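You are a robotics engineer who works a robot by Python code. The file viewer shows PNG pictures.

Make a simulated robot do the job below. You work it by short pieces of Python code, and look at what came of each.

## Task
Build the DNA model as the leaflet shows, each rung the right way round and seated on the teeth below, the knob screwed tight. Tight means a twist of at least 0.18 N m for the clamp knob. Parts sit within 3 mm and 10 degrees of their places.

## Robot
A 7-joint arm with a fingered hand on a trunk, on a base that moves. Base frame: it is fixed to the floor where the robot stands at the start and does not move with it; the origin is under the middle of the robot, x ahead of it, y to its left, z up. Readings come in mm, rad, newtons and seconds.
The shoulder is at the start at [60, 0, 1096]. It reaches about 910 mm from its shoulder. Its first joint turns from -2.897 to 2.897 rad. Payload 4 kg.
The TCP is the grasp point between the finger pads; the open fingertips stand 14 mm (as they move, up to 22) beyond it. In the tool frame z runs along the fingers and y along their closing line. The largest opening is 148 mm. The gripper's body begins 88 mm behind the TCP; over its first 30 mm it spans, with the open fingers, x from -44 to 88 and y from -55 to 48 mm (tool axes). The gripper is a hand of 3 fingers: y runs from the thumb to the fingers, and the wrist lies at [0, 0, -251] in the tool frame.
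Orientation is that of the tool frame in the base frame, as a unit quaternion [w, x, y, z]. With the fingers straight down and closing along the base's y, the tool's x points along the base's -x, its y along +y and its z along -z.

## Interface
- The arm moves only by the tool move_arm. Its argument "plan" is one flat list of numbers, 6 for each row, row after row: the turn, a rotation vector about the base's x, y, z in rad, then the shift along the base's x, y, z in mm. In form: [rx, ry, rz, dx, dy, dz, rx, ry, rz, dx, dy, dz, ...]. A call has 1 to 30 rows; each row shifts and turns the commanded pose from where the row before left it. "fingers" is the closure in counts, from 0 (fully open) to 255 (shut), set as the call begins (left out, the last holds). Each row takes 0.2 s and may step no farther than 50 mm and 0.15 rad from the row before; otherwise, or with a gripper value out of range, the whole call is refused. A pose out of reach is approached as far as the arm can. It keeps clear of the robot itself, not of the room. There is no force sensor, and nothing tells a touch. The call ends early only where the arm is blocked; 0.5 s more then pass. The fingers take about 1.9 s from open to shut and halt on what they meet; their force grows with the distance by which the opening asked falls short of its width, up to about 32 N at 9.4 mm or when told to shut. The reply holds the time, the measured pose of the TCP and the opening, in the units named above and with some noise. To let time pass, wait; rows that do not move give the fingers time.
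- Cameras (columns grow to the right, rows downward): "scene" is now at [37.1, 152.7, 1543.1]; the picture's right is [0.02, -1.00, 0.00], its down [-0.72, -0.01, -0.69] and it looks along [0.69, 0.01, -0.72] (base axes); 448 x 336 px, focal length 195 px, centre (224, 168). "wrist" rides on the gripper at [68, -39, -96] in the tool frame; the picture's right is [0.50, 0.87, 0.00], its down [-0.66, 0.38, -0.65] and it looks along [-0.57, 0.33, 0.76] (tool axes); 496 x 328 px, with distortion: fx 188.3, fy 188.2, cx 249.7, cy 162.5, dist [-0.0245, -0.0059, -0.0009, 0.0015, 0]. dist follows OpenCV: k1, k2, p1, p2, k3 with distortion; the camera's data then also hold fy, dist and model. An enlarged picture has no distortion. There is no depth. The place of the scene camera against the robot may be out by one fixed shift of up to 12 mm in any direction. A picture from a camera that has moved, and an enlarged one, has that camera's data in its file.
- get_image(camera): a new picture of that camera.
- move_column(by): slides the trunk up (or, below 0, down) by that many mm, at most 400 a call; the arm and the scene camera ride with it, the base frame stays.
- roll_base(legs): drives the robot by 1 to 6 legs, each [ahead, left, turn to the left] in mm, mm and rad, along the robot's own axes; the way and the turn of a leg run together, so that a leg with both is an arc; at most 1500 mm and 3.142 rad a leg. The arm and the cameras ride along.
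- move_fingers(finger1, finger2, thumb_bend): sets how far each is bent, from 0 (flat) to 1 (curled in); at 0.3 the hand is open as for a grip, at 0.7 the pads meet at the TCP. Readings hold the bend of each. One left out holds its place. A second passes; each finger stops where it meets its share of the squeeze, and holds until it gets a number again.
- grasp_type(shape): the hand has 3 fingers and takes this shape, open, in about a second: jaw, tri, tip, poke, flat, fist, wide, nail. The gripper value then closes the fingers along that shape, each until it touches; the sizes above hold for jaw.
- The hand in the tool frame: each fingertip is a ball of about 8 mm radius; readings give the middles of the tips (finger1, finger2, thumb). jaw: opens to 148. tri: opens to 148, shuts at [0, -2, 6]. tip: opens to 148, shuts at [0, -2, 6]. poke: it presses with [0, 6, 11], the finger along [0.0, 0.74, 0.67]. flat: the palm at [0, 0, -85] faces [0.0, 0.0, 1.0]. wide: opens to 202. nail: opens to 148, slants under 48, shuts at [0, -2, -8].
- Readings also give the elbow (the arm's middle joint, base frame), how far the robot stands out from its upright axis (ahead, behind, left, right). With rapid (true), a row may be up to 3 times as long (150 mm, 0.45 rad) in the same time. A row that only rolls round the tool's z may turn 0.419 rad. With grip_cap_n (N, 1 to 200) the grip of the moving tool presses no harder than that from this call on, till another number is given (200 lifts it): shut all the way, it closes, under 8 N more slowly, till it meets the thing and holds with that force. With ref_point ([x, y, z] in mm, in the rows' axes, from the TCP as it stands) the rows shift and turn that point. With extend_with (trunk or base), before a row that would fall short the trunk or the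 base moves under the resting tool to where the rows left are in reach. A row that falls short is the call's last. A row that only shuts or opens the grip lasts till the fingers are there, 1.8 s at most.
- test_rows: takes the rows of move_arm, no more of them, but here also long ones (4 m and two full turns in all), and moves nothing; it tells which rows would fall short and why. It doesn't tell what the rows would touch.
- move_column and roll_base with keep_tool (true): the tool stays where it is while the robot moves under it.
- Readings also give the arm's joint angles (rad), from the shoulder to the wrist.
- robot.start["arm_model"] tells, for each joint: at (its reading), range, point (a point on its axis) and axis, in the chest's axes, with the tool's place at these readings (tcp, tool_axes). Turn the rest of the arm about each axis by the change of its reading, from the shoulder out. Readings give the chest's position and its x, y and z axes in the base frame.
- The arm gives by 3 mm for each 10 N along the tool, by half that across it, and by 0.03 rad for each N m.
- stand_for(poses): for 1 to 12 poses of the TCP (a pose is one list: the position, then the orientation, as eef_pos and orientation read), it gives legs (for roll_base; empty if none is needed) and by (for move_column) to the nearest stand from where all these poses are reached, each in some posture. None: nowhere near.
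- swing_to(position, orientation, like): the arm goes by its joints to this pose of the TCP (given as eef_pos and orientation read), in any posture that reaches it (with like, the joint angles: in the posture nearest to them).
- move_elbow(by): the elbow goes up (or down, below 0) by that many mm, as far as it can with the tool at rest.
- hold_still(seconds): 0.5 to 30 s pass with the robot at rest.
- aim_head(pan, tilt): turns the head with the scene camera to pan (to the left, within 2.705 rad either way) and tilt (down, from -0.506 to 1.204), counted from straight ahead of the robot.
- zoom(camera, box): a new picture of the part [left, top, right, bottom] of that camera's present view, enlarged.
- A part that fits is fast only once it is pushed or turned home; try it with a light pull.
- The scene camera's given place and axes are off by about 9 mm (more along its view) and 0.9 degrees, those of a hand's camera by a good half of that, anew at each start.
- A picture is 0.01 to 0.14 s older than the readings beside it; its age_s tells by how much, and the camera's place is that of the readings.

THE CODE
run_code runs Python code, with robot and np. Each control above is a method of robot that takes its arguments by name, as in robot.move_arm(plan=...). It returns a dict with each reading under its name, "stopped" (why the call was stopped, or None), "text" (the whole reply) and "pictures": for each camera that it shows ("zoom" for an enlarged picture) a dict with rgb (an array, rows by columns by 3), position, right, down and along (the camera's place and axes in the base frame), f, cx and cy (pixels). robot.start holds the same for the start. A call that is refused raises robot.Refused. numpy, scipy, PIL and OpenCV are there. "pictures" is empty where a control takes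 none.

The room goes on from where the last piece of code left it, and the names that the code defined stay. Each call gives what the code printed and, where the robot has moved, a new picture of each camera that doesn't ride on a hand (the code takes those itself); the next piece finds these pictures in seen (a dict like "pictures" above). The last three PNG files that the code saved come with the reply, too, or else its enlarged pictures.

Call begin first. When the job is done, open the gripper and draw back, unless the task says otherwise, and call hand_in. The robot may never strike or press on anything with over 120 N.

Request:
begin()

```text
The code runs in /workdir/runs/start0.
t: 0.0
eef_pos: [261.5, -218.2, 1065.4]
orientation: [-0.001, 0.0, 1.0, 0.0]
opening: 148.0
shape: jaw
bend: [0.3, 0.3, 0.3]
fingertips: [[71.6, 40.7, 6.3], [-71.4, 41.0, 6.3], [0.3, -82.0, 5.4]]
joint angles: [0.803, -0.127, -0.021, 2.182, -0.003, 1.087, -2.395]
elbow: [56.6, 4.2, 1435.3]
trunk travel left (down, up): [-531.0, 59.0]
robot x, y, heading: [5.3, -3.2, 0.003]
stands out: [344.0, 285.0, 330.0, 309.0]
chest position: [-0.1, 0.3, 1095.6]
chest axes: [[1.0, 0.0, 0.0], [0.0, 1.0, 0.0], [0.0, 0.0, 1.0]]
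head pan, tilt: [0.017, 0.81]
at 0 s; pictures: scene
```

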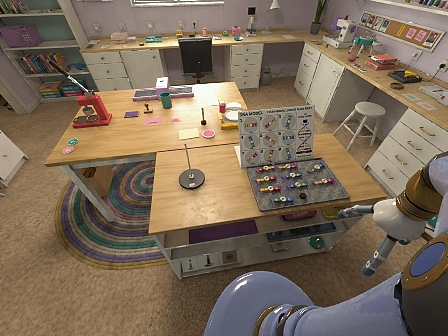

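```python
from PIL import Image
import json
def save(p,name,scale=1):
    im=Image.fromarray(p['rgb'])
    if scale!=1: im=im.resize((int(im.width*scale),int(im.height*scale)),Image.LANCZOS)
    im.save(name)
print({k:v for k,v in robot.start.items() if k not in('pictures',)})
r=robot.zoom(camera='scene',box=[232,100,322,170]); print(r['text']); p=r['pictures']['zoom']; print(p['rgb'].shape); save(p,'a.png',2)
r=robot.zoom(camera='scene',box=[240,145,350,220]); p=r['pictures']['zoom']; save(p,'b.png',2)
r=robot.zoom(camera='scene',box=[150,135,230,195]); p=r['pictures']['zoom']; save(p,'c.png',2)
```

```text
{'stopped': None, 'text': 't: 0.0\neef_pos: [261.5, -218.2, 1065.4]\norientation: [-0.001, 0.0, 1.0, 0.0]\nopening: 148.0\nshape: jaw\nbend: [0.3, 0.3, 0.3]\nfingertips: [[71.6, 40.7, 6.3], [-71.4, 41.0, 6.3], [0.3, -82.0, 5.4]]\njoint angles: [0.803, -0.127, -0.021, 2.182, -0.003, 1.087, -2.395]\nelbow: [56.6, 4.2, 1435.3]\ntrunk travel left (down, up): [-531.0, 59.0]\nrobot x, y, heading: [5.3, -3.2, 0.003]\nstands out: [344.0, 285.0, 330.0, 309.0]\nchest position: [-0.1, 0.3, 1095.6]\nchest axes: [[1.0, 0.0, 0.0], [0.0, 1.0, 0.0], [0.0, 0.0, 1.0]]\nhead pan, tilt: [0.017, 0.81]', 't': 0.0, 'eef_pos': [261.5, -218.2, 1065.4], 'orientation': [-0.001, 0.0, 1.0, 0.0], 'opening': 148.0, 'shape': 'jaw', 'bend': [0.3, 0.3, 0.3], 'fingertips': [[71.6, 40.7, 6.3], [-71.4, 41.0, 6.3], [0.3, -82.0, 5.4]], 'joint angles': [0.803, -0.127, -0.021, 2.182, -0.003, 1.087, -2.395], 'elbow': [56.6, 4.2, 1435.3], 'trunk travel left (down, up)': [-531.0, 59.0], 'robot x, y, heading': [5.3, -3.2, 0.003], 'stands out': [344.0, 285.0, 330.0, 309.0], 'chest position': [-0.1, 0.3, 1095.6], 'chest axes': [[1.0, 0.0, 0.0], [0.0, 1.0, 0.0], [0.0, 0.0, 1.0]], 'head pan, tilt': [0.017, 0.81],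 'arm_model': {'at': [0.80338, -0.12689, -0.02164, 2.18096, -0.00332, 1.08751, -2.39407], 'range': [[-2.86234, 2.86234], [-1.46608, 2.05949], [-2.56563, 2.56563], [0.03491, 2.56563], [-2.86234, 2.86234], [-2.00713, 2.00713], [-3.00197, 3.00197]], 'point': [[60.0, 0.0, -161.7], [60.0, 0.0, 0.2], [51.2, 9.2, 100.4], [55.0, 4.0, 338.7], [128.8, -75.7, 322.9], [261.2, -218.5, 220.7], [261.1, -218.5, 150.7]], 'axis': [[0.0, 0.0, -1.0], [0.7197, 0.6943, 0.0], [-0.0878, 0.091, 0.992], [0.7344, 0.6787, 0.0027], [0.6019, -0.6494, -0.4647], [0.7333, 0.6799, -0.0001], [-0.0002, 0.0, -1.0]], 'slides': [False, False, False, False, False, False, False], 'tcp': [261.1, -218.5, -29.9], 'tool_axes': [[-1.0, 0.0, 0.0002], [0.0, 1.0, 0.0], [-0.0002, 0.0, -1.0]]}}
4.80 times; it has an f, cx and cy of its own
(336, 448, 3)
at 0 s; pictures: a.png, b.png, c.png
```

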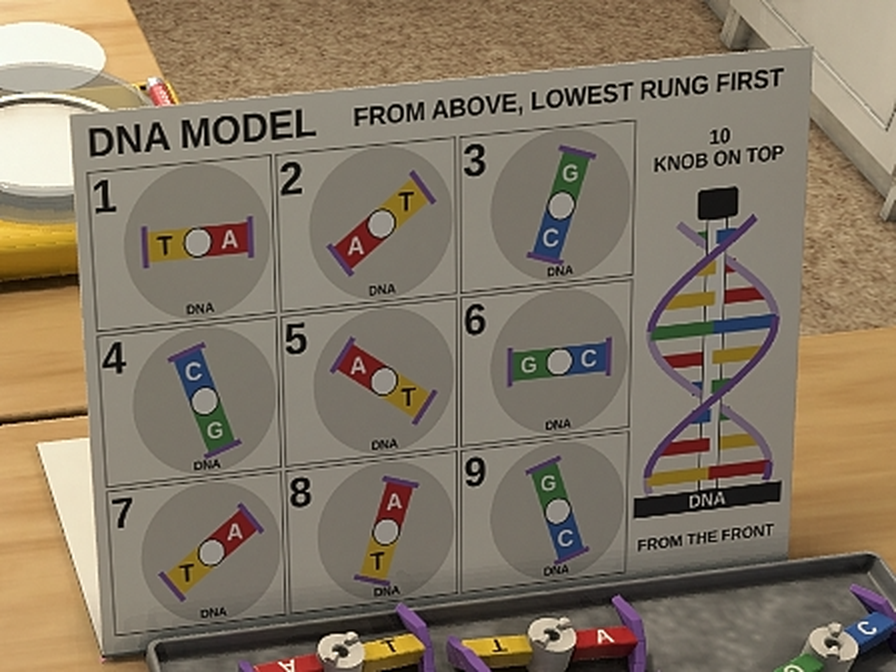

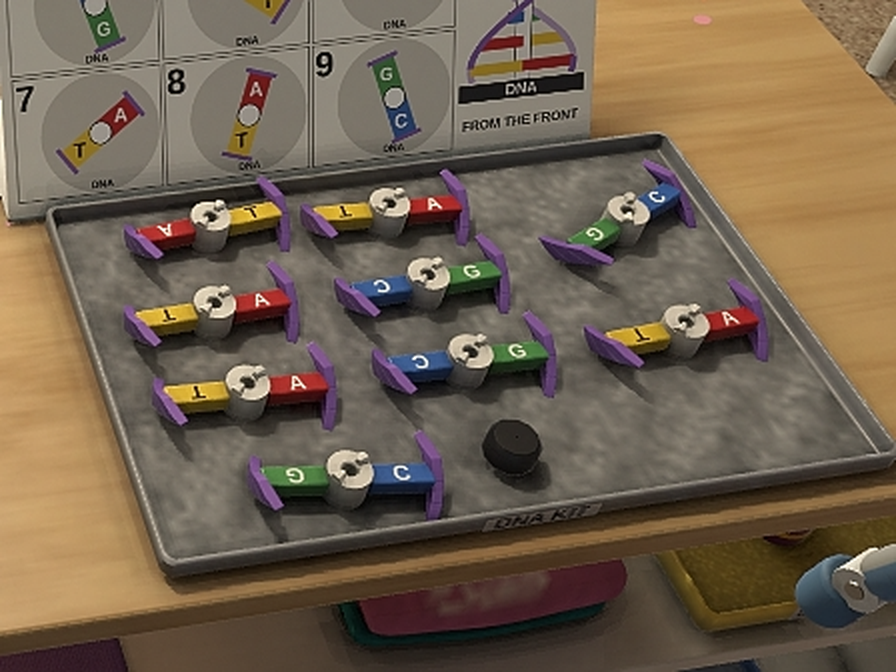

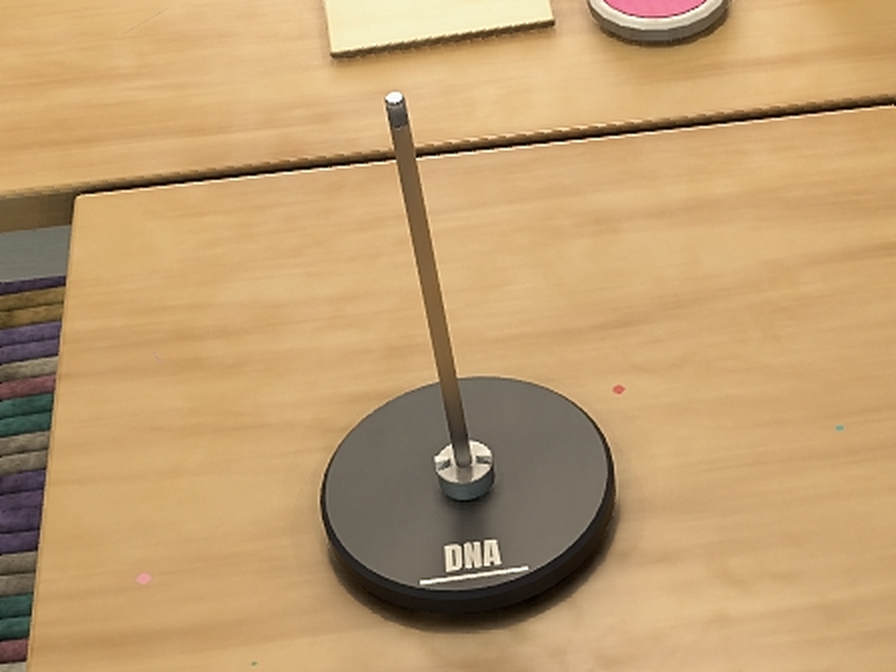

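```python
def Z(box,name,cam='scene',s=2):
    r=robot.zoom(camera=cam,box=box); p=r['pictures']['zoom']; save(p,name,s); return p
p1=Z([238,108,298,153],'a.png')
p2=Z([248,160,308,205],'b.png')
p3=Z([170,163,210,193],'c.png')
print({k:v for k,v in p3.items() if k!='rgb'})
print({k:v for k,v in robot.start['pictures']['scene'].items() if k!='rgb'})
```

```text
{'position': array([  37.1,  152.7, 1543.1]), 'right': array([ 0.0178, -0.9998,  0.    ]), 'down': array([-0.7246, -0.0129, -0.689 ]), 'along': array([ 0.6889,  0.0122, -0.7248]), 'f': 2179.7, 'cx': 604.8, 'cy': 56.0, 'age_s': 0.038}
{'position': array([  37.1,  152.7, 1543.1]), 'right': array([ 0.0178, -0.9998,  0.    ]), 'down': array([-0.7246, -0.0129, -0.689 ]), 'along': array([ 0.6889,  0.0122, -0.7248]), 'f': 194.6, 'cx': 224.0, 'cy': 168.0, 'age_s': 0.038}
at 0 s; pictures: a.png, b.png, c.png
```

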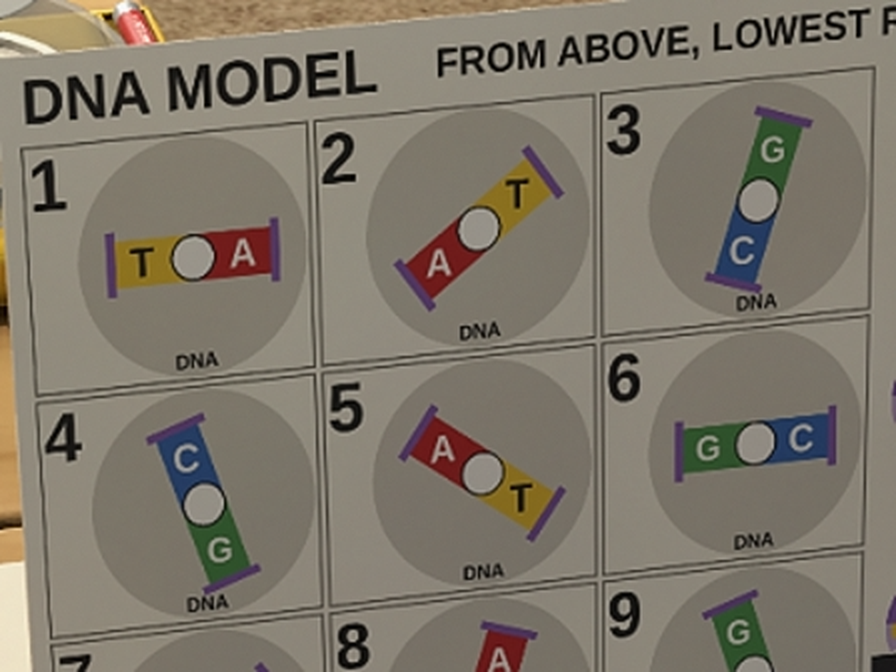

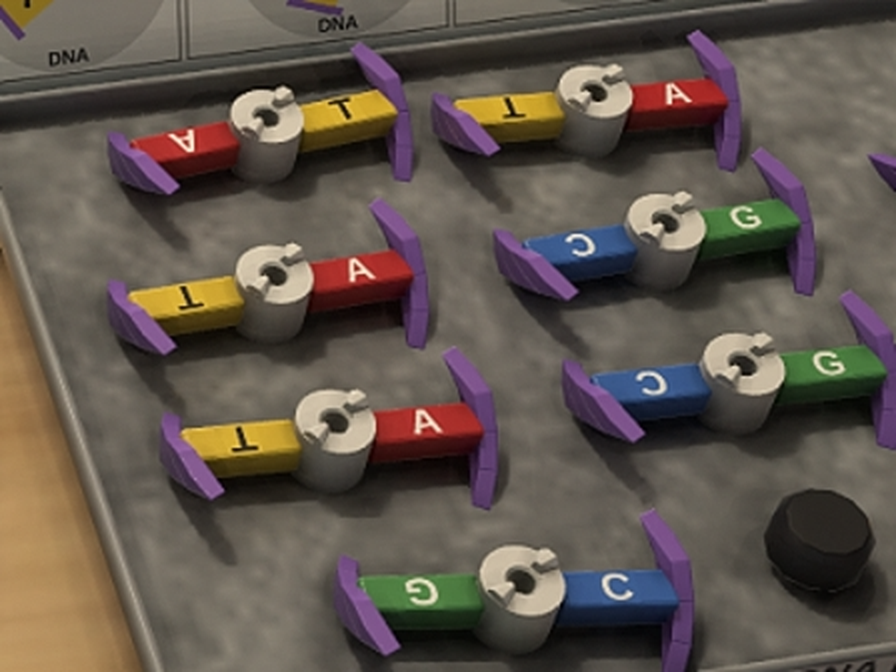

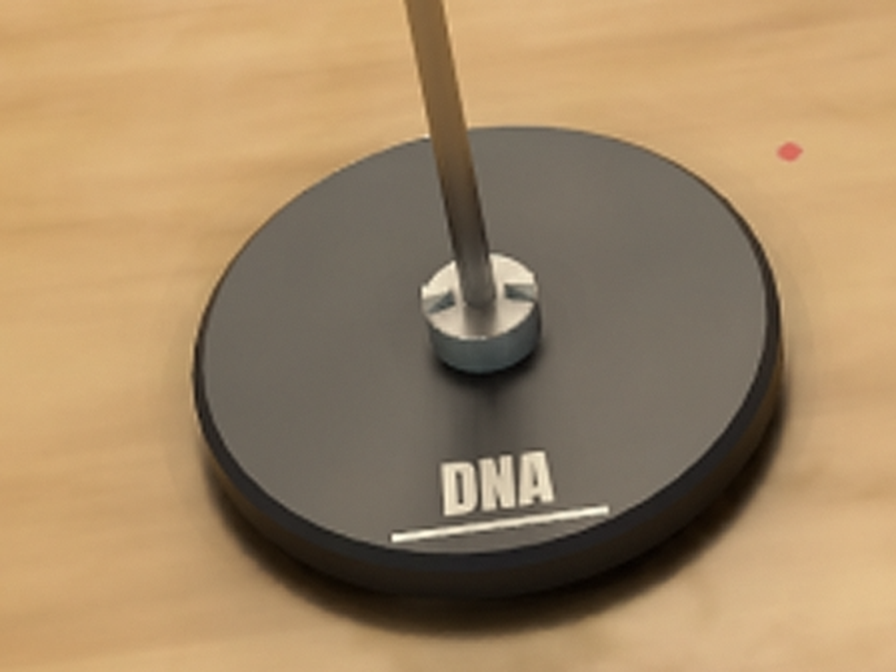

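```python
from scipy.spatial.transform import Rotation as Rot
import cv2
np.set_printoptions(precision=3,suppress=True,linewidth=150)
def q2R(q): return Rot.from_quat([q[1],q[2],q[3],q[0]]).as_matrix()
def R2q(R):
    q=Rot.from_matrix(R).as_quat(); return [float(q[3]),float(q[0]),float(q[1]),float(q[2])]
def ray(p,u,v):
    d=np.array(p['along'])+(u-p['cx'])/p['f']*np.array(p['right'])+(v-p['cy'])/p['f']*np.array(p['down']); return np.array(p['position']),d/np.linalg.norm(d)
def onz(p,u,v,z):
    o,d=ray(p,u,v); return o+d*(z-o[2])/d[2]
def proj(p,X):
    d=np.array(X)-p['position']; z=d@p['along']; return np.array([p['cx']+p['f']*(d@p['right'])/z,p['cy']+p['f']*(d@p['down'])/z]).T
r=robot.get_image(camera='wrist'); print(r.keys()); print(r['text']); p=r['pictures']['wrist']; print({k:v for k,v in p.items() if k!='rgb'}); save(p,'a.png',2)
r=robot.aim_head(pan=-0.8,tilt=1.0); print(r['text'])
p=robot.get_image(camera='scene')['pictures']['scene']; save(p,'b.png',2)
r=robot.aim_head(pan=0.3,tilt=1.2)
p=robot.get_image(camera='scene')['pictures']['scene']; save(p,'c.png',2)
```

```text
dict_keys(['stopped', 'text', 'taken', 'pictures'])
taken
{'position': array([ 192.7, -258. , 1161.8]), 'right': array([-0.501,  0.866,  0.001]), 'down': array([0.656, 0.379, 0.653]), 'along': array([ 0.565,  0.327, -0.757]), 'f': 188.3, 'cx': 249.7, 'cy': 162.5, 'fy': 188.2, 'dist': array([-0.025, -0.006, -0.001,  0.002,  0.   ]), 'model': 'radial', 'age_s': 0.049}
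t: 1.5
eef_pos: [261.5, -218.2, 1065.4]
orientation: [-0.001, 0.0, 1.0, 0.0]
opening: 148.0
shape: jaw
bend: [0.3, 0.3, 0.3]
fingertips: [[71.6, 40.7, 6.3], [-71.4, 41.0, 6.3], [0.3, -82.0, 5.4]]
joint angles: [0.803, -0.127, -0.021, 2.182, -0.003, 1.087, -2.395]
elbow: [56.6, 4.2, 1435.3]
trunk travel left (down, up): [-531.0, 59.0]
robot x, y, heading: [5.3, -3.2, 0.003]
stands out: [344.0, 285.0, 306.0, 309.0]
chest position: [-0.1, 0.3, 1095.6]
chest axes: [[1.0, 0.0, 0.0], [0.0, 1.0, 0.0], [0.0, 0.0, 1.0]]
head pan, tilt: [-0.798, 0.998]
at 3 s; pictures: scene, a.png, b.png, c.png
```

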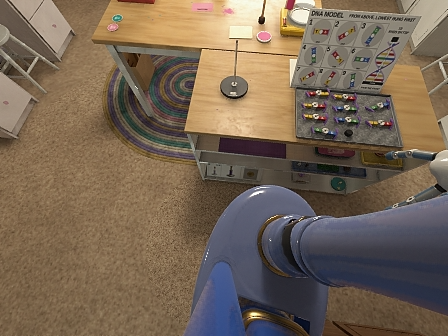

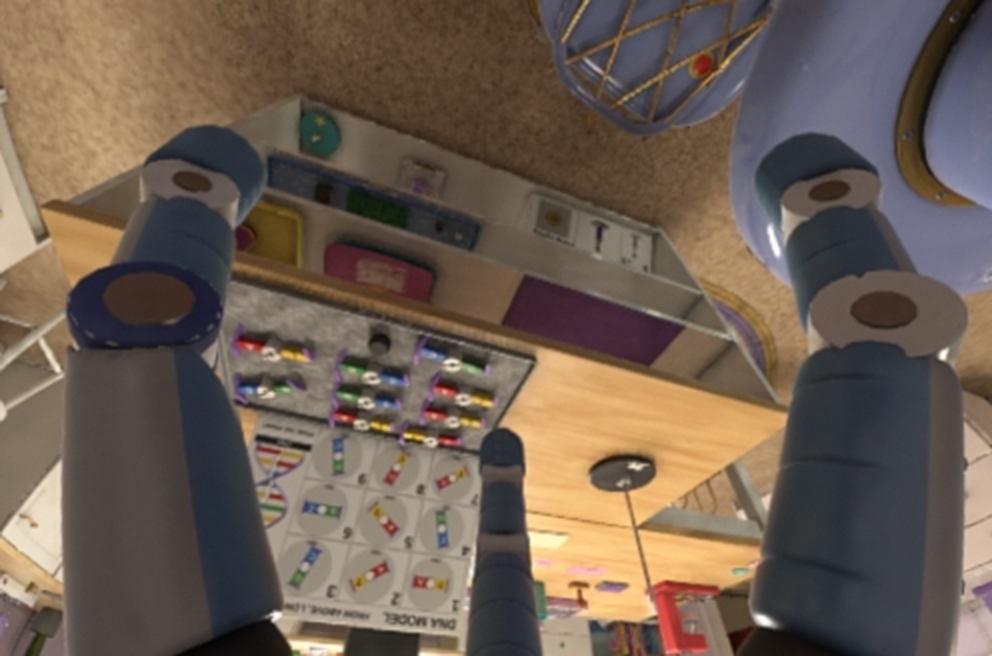

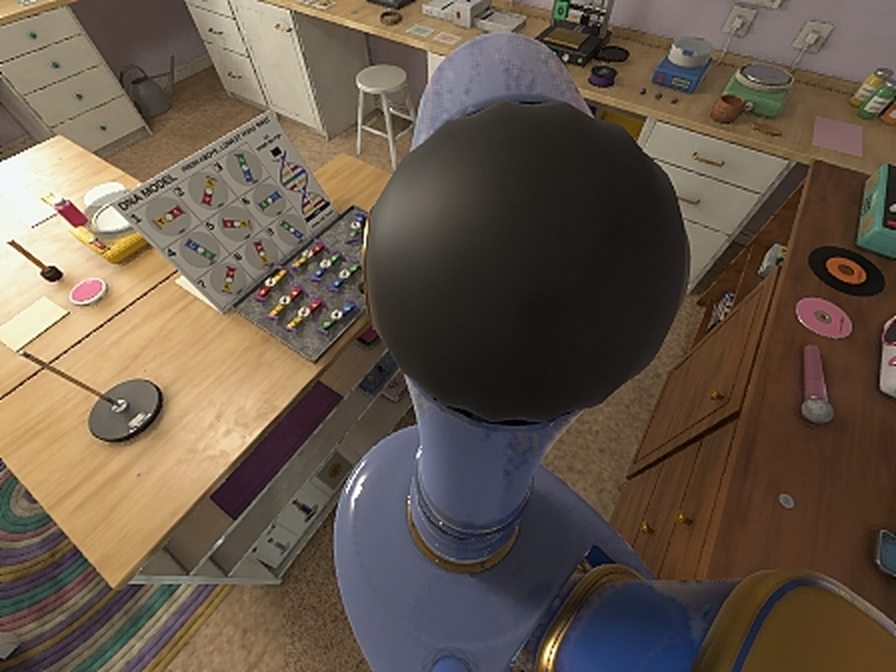

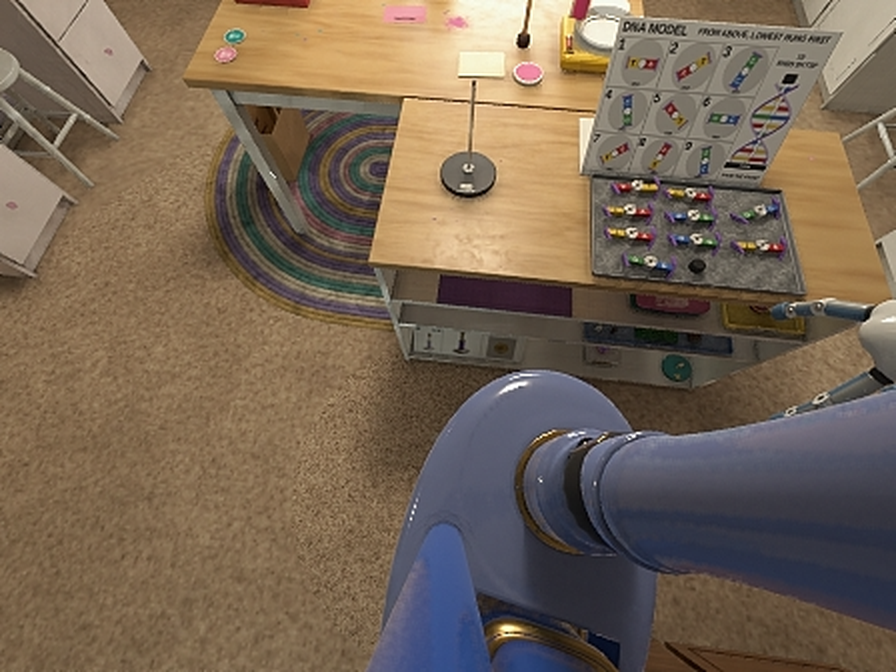

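```python
r=robot.aim_head(pan=0.1,tilt=0.85)
pa=Z([280,215,345,310],'a.png','wrist')
pb=Z([160,150,270,230],'b.png','wrist')
pc=Z([160,110,360,260],'c.png')
for p in (pa,pb,pc): print(p['rgb'].shape,{k:v for k,v in p.items() if k!='rgb'})
```

```text
(324, 496, 3) {'position': array([ 192.7, -258. , 1161.8]), 'right': array([-0.501,  0.866,  0.001]), 'down': array([0.656, 0.379, 0.653]), 'along': array([ 0.565,  0.327, -0.757]), 'f': 615.2, 'cx': 38.7, 'cy': -172.1, 'age_s': 0.016}
(324, 496, 3) {'position': array([ 192.7, -258. , 1161.8]), 'right': array([-0.501,  0.866,  0.001]), 'down': array([0.656, 0.379, 0.653]), 'along': array([ 0.565,  0.327, -0.757]), 'f': 753.9, 'cx': 389.0, 'cy': 50.3, 'age_s': 0.016}
(336, 448, 3) {'position': array([  34. ,  160.2, 1539.3]), 'right': array([ 0.098, -0.995,  0.   ]), 'down': array([-0.748, -0.074, -0.66 ]), 'along': array([ 0.657,  0.065, -0.751]), 'f': 435.9, 'cx': 143.4, 'cy': 129.9, 'age_s': 0.038}
at 4 s; pictures: scene, a.png, b.png, c.png
```

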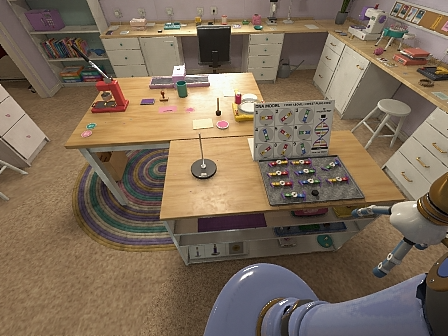

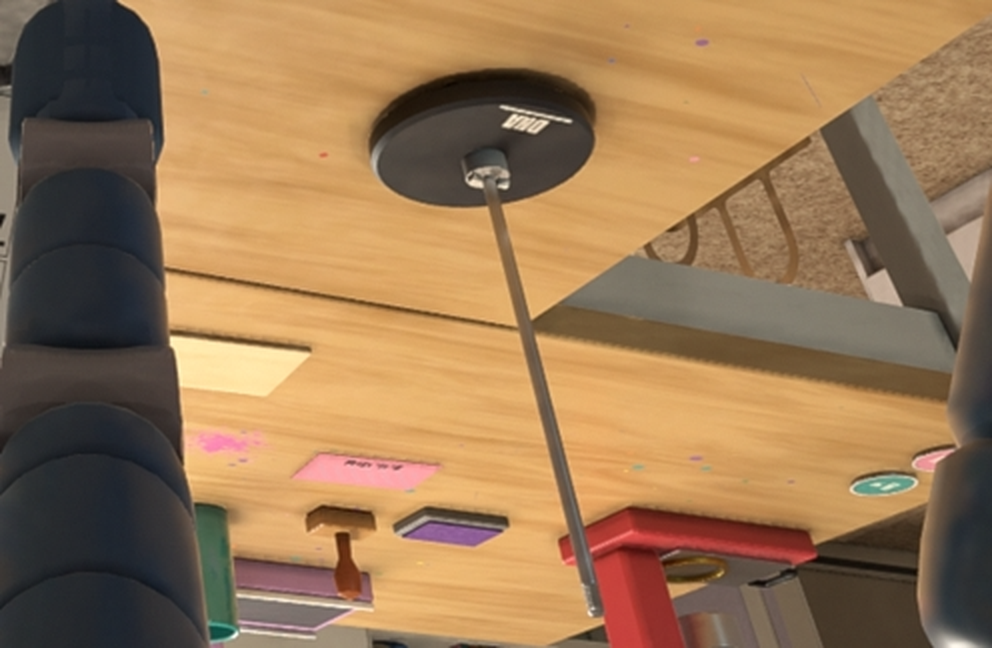

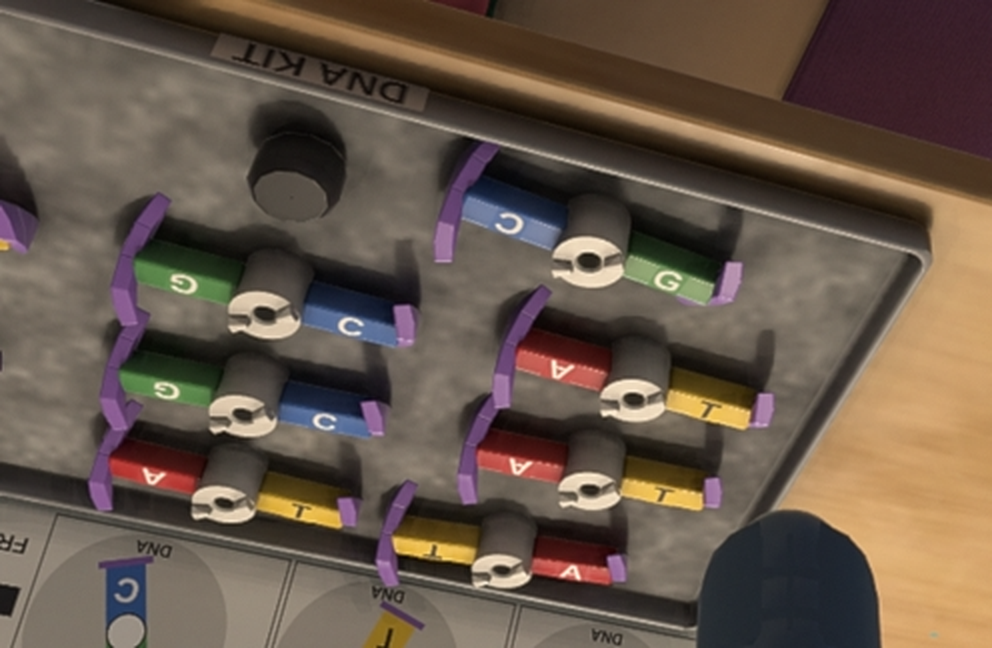

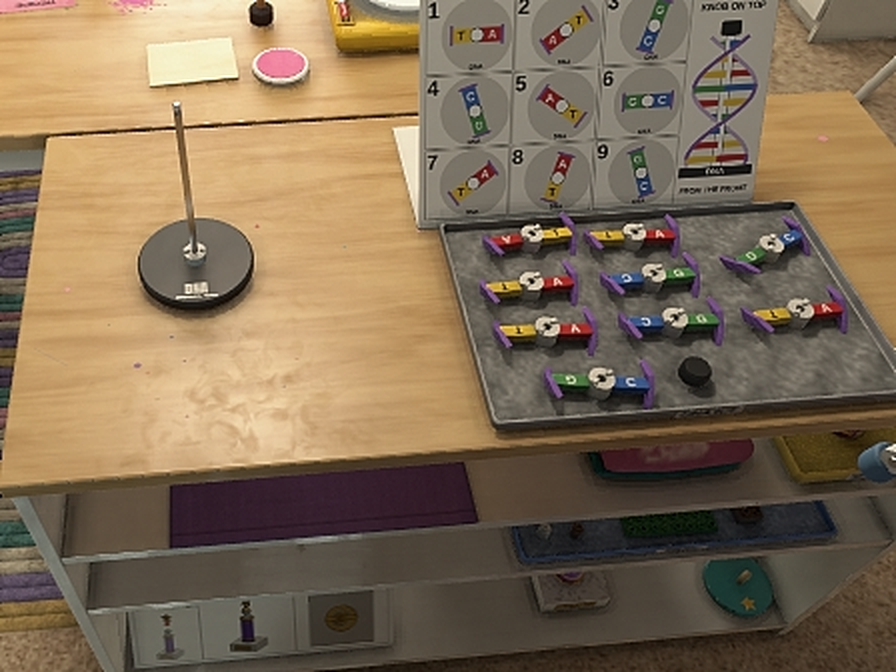

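```python
def tri(obs):
    A=np.zeros((3,3));b=np.zeros(3);L=[]
    for p,u,v in obs:
        o,d=ray(p,u,v);M=np.eye(3)-np.outer(d,d);A+=M;b+=M@o;L.append((o,M))
    X=np.linalg.solve(A,b); return X,[round(float(np.linalg.norm(M@(X-o))),2) for o,M in L]
print('rodtip',tri([(pa,595/2,613/2),(pc,176/2,104/2)]))
print('hub',tri([(pa,488/2,177/2),(pc,194/2,250/2)]))
print('reddot',tri([(pa,323/2,155/2),(pc,257/2,226/2)]))
print('purpledot',tri([(pa,702/2,42/2),(pc,137/2,365/2)]))
print('GC',tri([(pb,589/2,261/2),(pc,601/2,376/2)]))
print('TA',tri([(pb,633/2,400/2),(pc,546/2,324/2)]))
print('knob',tri([(pb,291/2,194/2),(pc,696/2,367/2)]))
print('GCends',tri([(pb,443/2,258/2),(pc,649/2,363/2)]),tri([(pb,733/2,265/2),(pc,561/2,396/2)]))
```

```text
rodtip (array([ 699.37 ,  329.93 , 1008.308]), [8.88, 8.88])
hub (array([698.289, 330.877, 794.643]), [6.7, 6.7])
reddot (array([772.477, 267.121, 763.793]), [6.86, 6.86])
purpledot (array([553.069, 370.757, 767.184]), [6.77, 6.77])
GC (array([ 571.796, -115.216,  783.339]), [3.34, 3.34])
TA (array([635.097, -65.472, 783.374]), [3.88, 3.88])
knob (array([ 597.13 , -218.695,  778.555]), [4.07, 4.07])
GCends (array([ 586.613, -163.863,  792.574]), [3.52, 3.52]) (array([542.457, -70.756, 786.754]), [4.71, 4.71])
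at 4 s; pictures: none, as the robot has not moved
```

```python
S={}
def upd(r):
    if 'eef_pos' in r:
        S['p']=np.array(r['eef_pos']);S['R']=q2R(r['orientation']);S['r']=r
    if r.get('stopped'): print('STOPPED:',r['stopped'])
    return r
def brief(r=None):
    r=r or S['r']; print('t',r['t'],'p',r['eef_pos'],'q',r['orientation'],'open',r['opening'],'bend',r['bend'],'\n  tips',r['fingertips'],'J',r['joint angles'])
def rows_to(p0,R0,p1,R1,step=40,rstep=0.12):
    dp=np.array(p1,float)-p0; rv=Rot.from_matrix(R1@R0.T).as_rotvec()
    n=int(max(1,np.ceil(np.linalg.norm(dp)/step),np.ceil(np.linalg.norm(rv)/rstep)))
    return [list(rv/n)+list(dp/n)]*n
def send(rows,**kw):
    r=None
    for i in range(0,len(rows),30):
        r=upd(robot.move_arm(plan=[float(x) for row in rows[i:i+30] for x in row],**kw))
        if r.get('stopped'): break
    return r
r=upd(robot.hold_still(seconds=0.5))
r=send(rows_to(S['p'],S['R'],[130,-330,1065],S['R'])); print(r['text'])
```

```text
t: 6.5
eef_pos: [128.7, -329.7, 1064.4]
orientation: [0.0, 0.0, 1.0, 0.001]
opening: 148.0
shape: jaw
bend: [0.3, 0.3, 0.3]
fingertips: [[71.6, 40.7, 6.3], [-71.4, 41.0, 6.3], [0.3, -82.0, 5.4]]
joint angles: [1.012, -0.009, -0.353, 2.061, 0.0, 1.091, -2.936]
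elbow: [66.9, -33.2, 1433.0]
joints allow a turn about the tool's z of: [5.934, 0.0]
trunk travel left (down, up): [-531.0, 59.0]
robot x, y, heading: [5.3, -3.2, 0.003]
stands out: [261.0, 285.0, 335.0, 420.0]
chest position: [-0.1, 0.5, 1095.6]
chest axes: [[1.0, 0.0, 0.0], [0.0, 1.0, -0.0002], [0.0, 0.0002, 1.0]]
head pan, tilt: [0.098, 0.85]
at 6 s; pictures: scene
```

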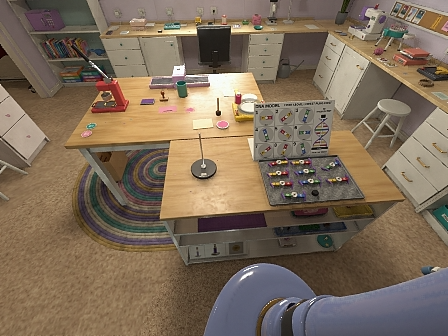

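```python
p=seen['scene']
for uv,z in [((160,218),760),((402,198),760),((186,264),0),((340,247),0)]:
    X=onz(p,*uv,z); print(X, X[0]*0.983+X[1]*0.182, -X[0]*0.182+X[1]*0.983)
def Rz(a): return Rot.from_rotvec([0,0,a]).as_matrix()
def Rx(a): return Rot.from_rotvec([a,0,0]).as_matrix()
def Ry(a): return Rot.from_rotvec([0,a,0]).as_matrix()
def Rtool(psi,tilt=0):
    # psi: base-frame azimuth (deg) of the tool's +y; tilt (deg): wrist leans to tool -y
    R0=np.array([[-1,0,0],[0,1,0],[0,0,-1.]])
    return Rz(np.radians(psi-90))@R0@Rx(-np.radians(tilt))
print(Rtool(0,10))
r=send(rows_to(S['p'],S['R'],[290,-200,1100],Rtool(10))); brief()
r=upd(robot.roll_base(legs=[[0,0,0.183],[150,-60,0]])); print(r['text'])
```

```text
[400.326 476.077 760.   ] 480.16672560379726 395.1239972282239
[ 611.167 -622.902  760.   ] 487.40871533486165 -723.5451361730439
[418.799 478.541   0.   ] 498.77405666396197 394.1838487501125
[ 656.436 -683.437   -0.   ] 520.8906555466787 -791.2894959109734
[[-0.     0.985  0.174]
 [ 1.     0.     0.   ]
 [ 0.     0.174 -0.985]]
t 9.2 p [289.6, -199.7, 1103.3] q [0.002, 0.645, 0.764, -0.003] open 148.0 bend [0.3, 0.3, 0.3] 
  tips [[71.6, 40.7, 6.3], [-71.4, 41.0, 6.3], [0.3, -82.0, 5.4]] J [0.798, -0.143, 0.077, 2.075, 0.007, 1.206, -0.892]
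t: 11.8
eef_pos: [478.5, -176.6, 1102.5]
orientation: [0.0, 0.572, 0.82, -0.001]
opening: 148.0
shape: jaw
bend: [0.3, 0.3, 0.3]
fingertips: [[71.6, 40.7, 6.3], [-71.4, 41.0, 6.3], [0.3, -82.0, 5.4]]
joint angles: [0.796, -0.141, 0.075, 2.073, 0.009, 1.208, -0.897]
elbow: [209.1, -13.0, 1433.0]
trunk travel left (down, up): [-531.0, 59.0]
robot x, y, heading: [159.7, -33.5, 0.18]
stands out: [355.0, 331.0, 335.0, 293.0]
chest position: [157.6, -32.7, 1095.9]
chest axes: [[0.9836, 0.1803, -0.0001], [-0.1803, 0.9836, -0.0001], [0.0, 0.0001, 1.0]]
head pan, tilt: [0.098, 0.85]
at 12 s; pictures: scene
```

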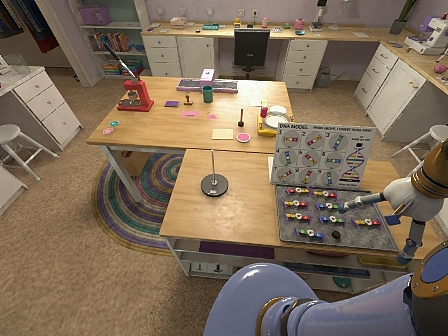

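```python
r=send(rows_to(S['p'],S['R'],[560,80,1080],Rtool(10))); brief()
for c in [100,160,190,205,220,240,255]:
    r=upd(robot.move_arm(plan=[0]*6,fingers=c)); print(c,r['opening'],r['bend'],r['fingertips'],r['eef_pos'])
r=upd(robot.move_arm(plan=[0]*6,fingers=205))
r=upd(robot.aim_head(pan=-0.05,tilt=0.8))
p=robot.get_image(camera='scene')['pictures']['scene']
u,v=proj(p,S['p']+[0,0,110]); print(u,v)
pz=Z([u-80,v-70,u+80,v+70],'a.png')
p=robot.get_image(camera='wrist')['pictures']['wrist']; save(p,'b.png',2)
```

```text
t 13.7 p [563.2, 78.4, 1079.0] q [0.001, 0.642, 0.766, -0.002] open 148.0 bend [0.3, 0.3, 0.3] 
  tips [[71.6, 40.7, 6.3], [-71.4, 41.0, 6.3], [0.3, -82.0, 5.4]] J [0.424, 0.054, 0.545, 1.95, -0.035, 1.147, 0.14]
100 90.8 [0.47, 0.47, 0.45] [[44.4, 25.4, 6.4], [-43.9, 25.6, 5.6], [0.6, -55.4, 6.0]] [564.7, 79.7, 1080.7]
160 53.7 [0.55, 0.55, 0.55] [[30.0, 17.0, 6.1], [-29.4, 17.0, 6.2], [0.1, -35.1, 5.7]] [564.7, 79.7, 1080.7]
190 36.3 [0.6, 0.6, 0.6] [[21.8, 12.5, 6.2], [-22.2, 13.9, 5.5], [-0.2, -27.2, 5.3]] [564.7, 79.7, 1080.7]
205 29.2 [0.64, 0.64, 0.61] [[17.4, 9.8, 4.6], [-17.1, 10.5, 5.4], [0.3, -22.0, 5.1]] [564.7, 79.7, 1080.7]
220 19.7 [0.7, 0.7, 0.65] [[9.9, 6.3, 2.8], [-9.2, 6.0, 2.9], [0.4, -14.4, 4.2]] [564.7, 79.7, 1080.7]
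240 8.0 [0.68, 0.68, 0.68] [[9.9, 6.0, 5.7], [-10.1, 5.7, 6.4], [1.0, -12.0, 6.2]] [564.7, 79.7, 1080.7]
255 0.0 [0.71, 0.71, 0.7] [[4.9, 3.0, 5.8], [-5.5, 2.3, 6.2], [-0.1, -5.9, 6.1]] [564.7, 79.7, 1080.7]
257.19655880116125 156.33191830426492
at 23 s; pictures: scene, a.png, b.png
```

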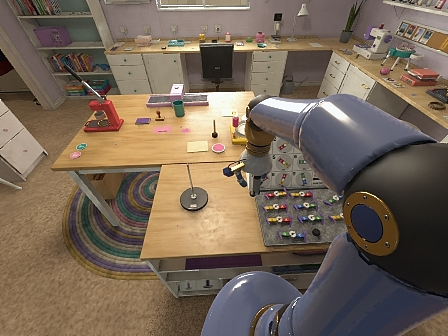

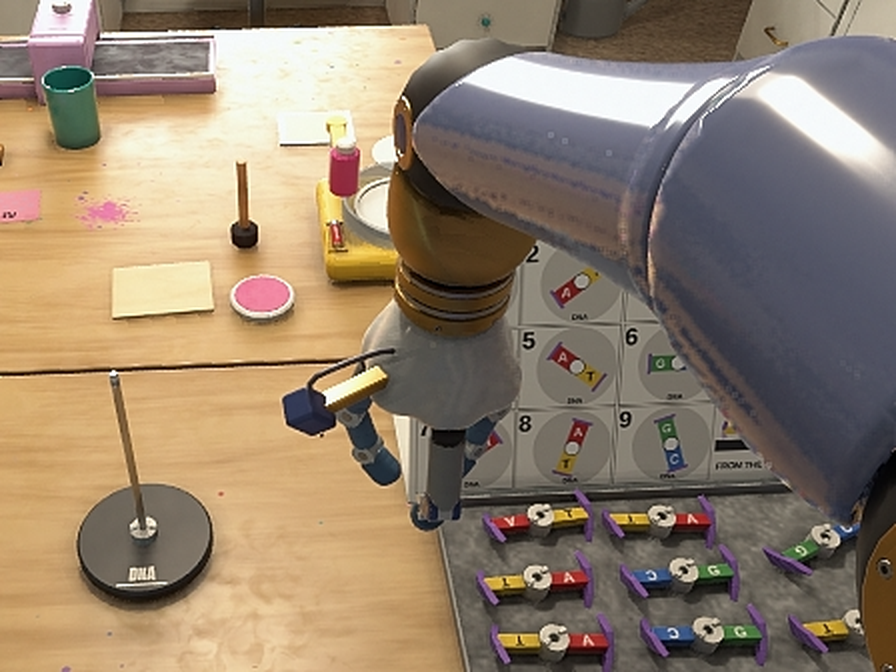

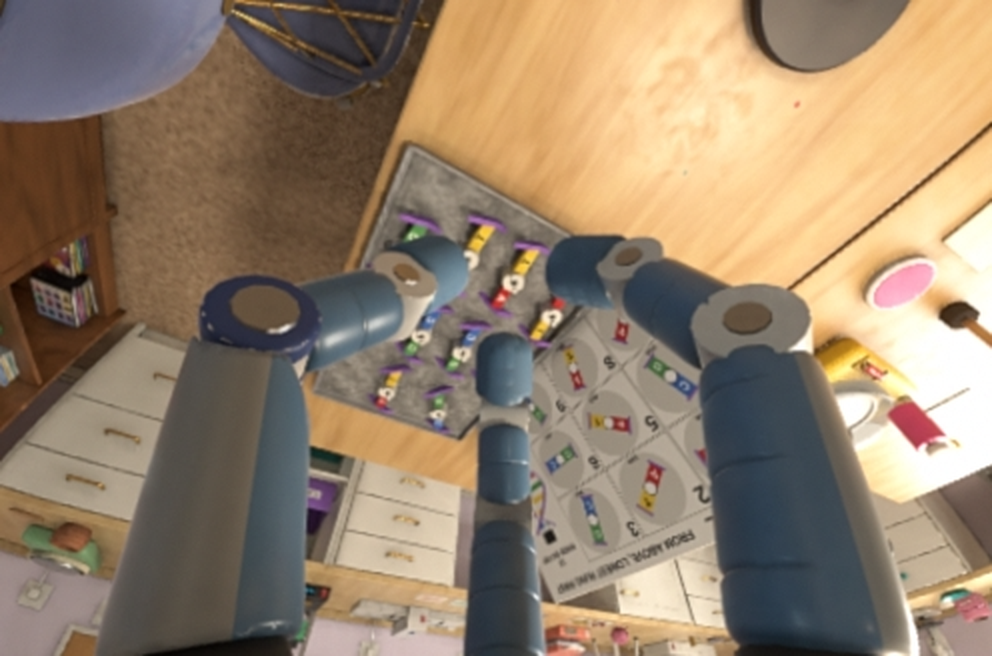

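```python
for i in range(4):
    r=upd(robot.hold_still(seconds=0.5)); p=robot.get_image(camera='wrist')['pictures']['wrist']
    print(r['eef_pos'],r['orientation'],r['fingertips'],p['position'],p['right'].tolist(),p['along'].tolist(), S['R'].T@(p['position']-S['p']))
TH=np.radians(10.5)
def uv(X): return np.array([X[0]*np.cos(TH)+X[1]*np.sin(TH),-X[0]*np.sin(TH)+X[1]*np.cos(TH),X[2]])
def xy(u,v,z): return np.array([u*np.cos(TH)-v*np.sin(TH),u*np.sin(TH)+v*np.cos(TH),z])
for n,(a,b,z) in dict(leafL=(420,227,760),leafR=(752,200,760),trayNL=(495,428,770),trayFL=(441,225,770),trayFR=(795,204,770),
   AT1=(532,233,785),AT2=(633,231,785),GC1=(771,241,785),AT3=(531,279,785),GC2=(654,271,785),AT4=(546,324,785),GC3=(673,316,785),AT5=(800,308,785),GC4=(601,376,785),knob=(696,367,780),stand=(194,250,794)).items():
    X=onz(pc,a/2,b/2,z); print(n,X,uv(X))
```

```text
[564.7, 79.7, 1080.7] [0.001, 0.642, 0.767, 0.0] [[19.8, 11.1, 6.0], [-19.0, 10.6, 6.0], [-0.4, -21.5, 5.8]] [ 513.   137.6 1176.7] [0.7635, 0.6458, 0.0015] [0.4244, -0.4998, -0.755] [ 65.95  -40.576 -96.153]
[564.7, 79.7, 1080.7] [0.001, 0.642, 0.767, 0.0] [[19.8, 11.1, 6.0], [-19.0, 10.6, 6.0], [-0.4, -21.5, 5.8]] [ 513.   137.6 1176.7] [0.7635, 0.6458, 0.0015] [0.4244, -0.4998, -0.7551] [ 65.95  -40.576 -96.153]
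[564.7, 79.7, 1080.7] [0.001, 0.642, 0.767, 0.0] [[19.8, 11.1, 6.0], [-19.0, 10.6, 6.0], [-0.4, -21.5, 5.8]] [ 513.   137.6 1176.7] [0.7635, 0.6458, 0.0016] [0.4244, -0.4998, -0.7551] [ 65.95  -40.576 -96.153]
[564.7, 79.7, 1080.7] [0.001, 0.642, 0.767, 0.0] [[19.8, 11.1, 6.0], [-19.0, 10.6, 6.0], [-0.4, -21.5, 5.8]] [ 513.   137.6 1176.7] [0.7635, 0.6458, 0.0015] [0.4244, -0.4998, -0.755] [ 65.95  -40.576 -96.153]
leafL [785.117  69.451 760.   ] [784.627 -74.788 760.   ]
leafR [ 873.626 -349.05   760.   ] [ 795.388 -502.411  760.   ]
trayNL [503.506  -3.694 770.   ] [494.402 -95.389 770.   ]
trayFL [781.353  45.165 770.   ] [776.5   -97.982 770.   ]
trayFR [ 860.835 -393.999  770.   ] [ 774.62  -544.276  770.   ]
AT1 [764.186 -59.56  785.   ] [ 740.536 -197.824  785.   ]
AT2 [ 779.217 -179.075  785.   ] [ 733.535 -318.077  785.   ]
GC1 [ 778.662 -337.692  785.   ] [ 704.084 -473.937  785.   ]
AT3 [692.011 -52.265 785.   ] [ 670.898 -177.499  785.   ]
GC2 [ 717.797 -192.704  785.   ] [ 670.66  -320.285  785.   ]
AT4 [629.181 -62.945 785.   ] [ 607.174 -176.55   785.   ]
GC3 [ 653.808 -201.777  785.   ] [ 606.089 -317.545  785.   ]
AT5 [ 678.813 -342.744  785.   ] [ 604.987 -460.708  785.   ]
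GC4 [ 566.737 -112.856  785.   ] [ 536.681 -214.246  785.   ]
knob [ 591.44 -215.15  780.  ] [ 542.328 -319.329  780.   ]
stand [690.31  332.013 794.   ] [739.255 200.655 794.   ]
at 25 s; pictures: scene
```

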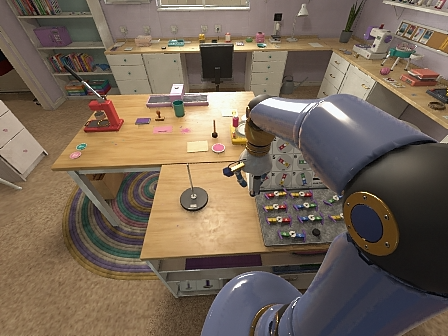

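```python
def goto(p,R,step=40,rstep=0.12,fix=1,settle=0.5,**kw):
    r=send(rows_to(S['p'],S['R'],p,R,step,rstep),**kw)
    if r.get('stopped'): return r
    r=upd(robot.hold_still(seconds=settle))
    for i in range(fix):
        e=np.linalg.norm(S['p']-p); a=np.linalg.norm(Rot.from_matrix(R@S['R'].T).as_rotvec())
        if e<0.4 and a<0.004: break
        if e>15: print('large error',e); break
        r=send(rows_to(S['p'],S['R'],p,R,step,rstep)); r=upd(robot.hold_still(seconds=settle))
    return r
def zoomw(box):
    p=robot.zoom(camera='wrist',box=[float(b) for b in box])['pictures']['zoom']; p=dict(p); p['tp']=S['p'].copy(); p['tR']=S['R'].copy(); p['J']=S['r']['joint angles']; return p
def mosaic(box,nx,ny):
    l,t,r_,b=box; w=(r_-l)/nx; h=(b-t)/ny; T=[]
    for j in range(ny):
        for i in range(nx):
            T.append(zoomw([max(0,l+i*w-2),max(0,t+j*h-2),min(496,l+(i+1)*w+2),min(328,t+(j+1)*h+2)]))
    f=min(x['f'] for x in T); k=f/188.3
    W=int((r_-l)*k);H=int((b-t)*k);cx=(249.7-l)*k;cy=(162.5-t)*k
    out=np.zeros((H,W,3),np.uint8)
    for x in T:
        s=f/x['f']; M=np.array([[s,0,cx-0.5-s*(x['cx']-0.5)],[0,s,cy-0.5-s*(x['cy']-0.5)]])
        im=cv2.warpAffine(x['rgb'],M,(W,H),flags=cv2.INTER_CUBIC,borderMode=cv2.BORDER_REPLICATE); m=cv2.warpAffine(np.ones(x['rgb'].shape[:2],np.uint8),M,(W,H),flags=cv2.INTER_NEAREST)
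        m=cv2.erode(m,np.ones((3,3),np.uint8)); out[m>0]=im[m>0]
    p=dict(T[0]); p.update(rgb=out,f=f,cx=cx,cy=cy); return p
CAM=np.array([68,-39,-96.]); AL=np.array([-0.57,0.33,0.76]); AL/=np.linalg.norm(AL)
def view_pose(target,psi,lean,dist):
    # lean (deg): turn the tool so that the camera looks more steeply down
    R=Rtool(psi)@Rot.from_rotvec(np.radians(lean)*np.array([0.5,0.866,0])).as_matrix()
    c=np.array(target)-dist*(R@AL); return c-R@CAM,R
for lean in (0,20,40):
    p_,R_=view_pose(xy(580,-240,780),90,lean,230); print(lean,R_@AL,p_,[ (p_+R_@np.array(t))[2] for t in ([71,41,14],[-71,41,14],[0,-82,14])])
r=upd(robot.move_arm(plan=[0]*6,fingers=0))
VIEWS=[]
p_,R_=view_pose(xy(600,-250,780),70,20,250)
goto(p_+[0,0,100],R_,fix=0); goto(p_,R_); brief()
m=mosaic([130,20,370,200],2,2); VIEWS.append(m); save(m,'a.png'); print(m['rgb'].shape,m['f'],S['R'].T@(m['position']-S['p']))
```

```text
0 [ 0.567  0.328 -0.756] [ 551.665 -166.756  857.812] [np.float64(843.8120787477322), np.float64(843.8120787477322), np.float64(843.8120787477322)]
20 [ 0.309  0.179 -0.934] [ 578.485 -151.271  877.827] [np.float64(878.6889888117554), np.float64(836.6300498563385), np.float64(878.6937770980757)]
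40 [ 0.013  0.009 -1.   ] [ 609.616 -133.297  886.042] [np.float64(901.6630687493796), np.float64(822.6178986624938), np.float64(901.6720678091755)]
t 32.7 p [589.1, -145.0, 894.7] q [-0.161, 0.172, 0.97, -0.06] open 146.7 bend [0.3, 0.3, 0.3] 
  tips [[71.2, 41.2, 5.5], [-71.2, 40.6, 6.3], [0.5, -81.9, 5.8]] J [0.71, 0.66, 0.391, 1.789, -0.394, 1.107, -1.147]
(590, 787, 3) 617.9 [ 69.195 -39.498 -95.893]
at 33 s; pictures: scene, a.png
```

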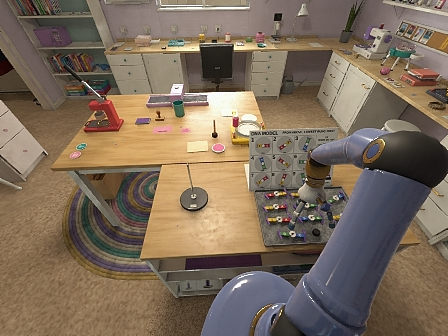

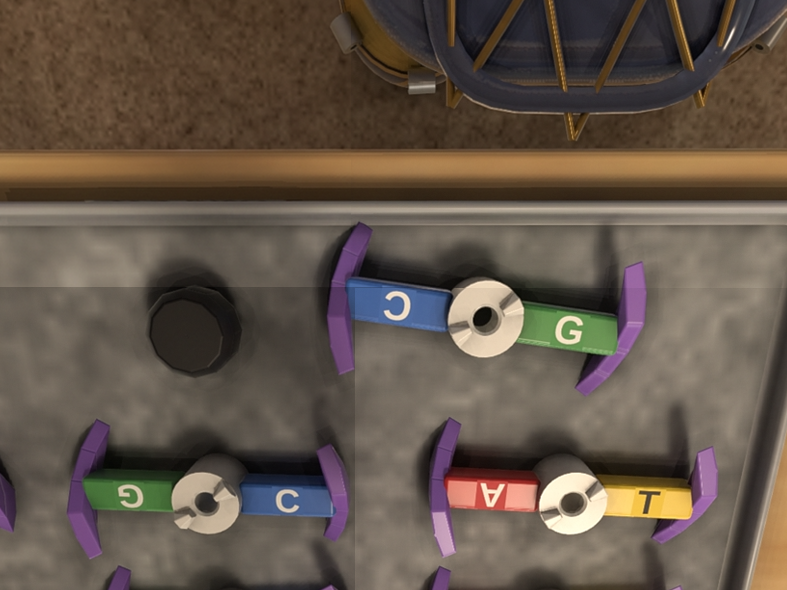

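```python
tg=xy(580,-250,780)
for psi,lean,dist in [(110,20,260),(150,10,270),(30,20,260),(-20,20,260),(70,0,290),(70,35,270)]:
    p_,R_=view_pose(tg,psi,lean,dist)
    low=min((p_+R_@np.array(t))[2] for t in ([71,41,14],[-71,41,14],[0,-82,14]))
    far=max(uv(p_+R_@np.array(t))[0] for t in ([79,45,0],[-79,45,0],[0,-90,0],[0,0,-251],[88,-50,-96]))
    print(psi,lean,p_,low,far)
    if low<845: p_[2]+=845-low
    r=goto(p_,R_); 
    if r.get('stopped'): break
    m=mosaic([130,30,370,230],2,2); VIEWS.append(m); print('  ',S['p']-p_,S['R'].T@(m['position']-S['p']),S['r']['joint angles'])
W=[cv2.resize(v['rgb'],None,fx=0.6,fy=0.6,interpolation=cv2.INTER_AREA) for v in VIEWS[1:]]
Image.fromarray(np.vstack([np.hstack(W[:3]),np.hstack(W[3:6])])).save('a.png')
```

```text
110 20 [ 582.763 -180.211  905.85 ] 864.653664848676 606.4226136813828
   [ 0.237 -1.389  0.45 ] [ 68.749 -37.822 -96.018] [0.784, 0.574, 0.482, 1.934, -0.674, 1.007, -1.623]
150 10 [ 616.283 -218.298  903.492] 875.4678759983682 634.7429448152866
   [-0.383 -0.202 -0.292] [ 68.404 -37.944 -97.047] [1.058, 0.583, 0.642, 1.95, -0.74, 0.798, -2.386]
30 20 [ 570.617 -114.498  905.85 ] 864.653664848676 605.4741721824262
   [-0.317  0.298  0.15 ] [ 69.087 -39.586 -97.273] [0.742, 0.576, 0.325, 1.874, -0.099, 1.056, -0.719]
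-20 20 [606.399 -89.002 905.85 ] 864.653664848676 658.8700098622934
   [ 0.901 -1.398 -0.95 ] [ 66.566 -40.399 -96.463] [0.723, 0.538, 0.223, 1.932, 0.246, 0.873, -0.166]
70 0 [ 506.085 -159.93   903.154] 889.1543601601841 559.373459463398
   [-0.185 -0.47  -0.654] [ 68.766 -39.677 -96.595] [1.035, 0.288, 0.447, 2.337, -0.237, 0.555, -1.445]
70 35 [ 597.539 -143.788  924.962] 866.4684245213252 705.2892855103046
   [-0.739 -0.812 -0.662] [ 68.385 -41.568 -96.407] [0.588, 0.801, 0.34, 1.501, -0.398, 1.504, -1.155]
at 55 s; pictures: scene, a.png
```

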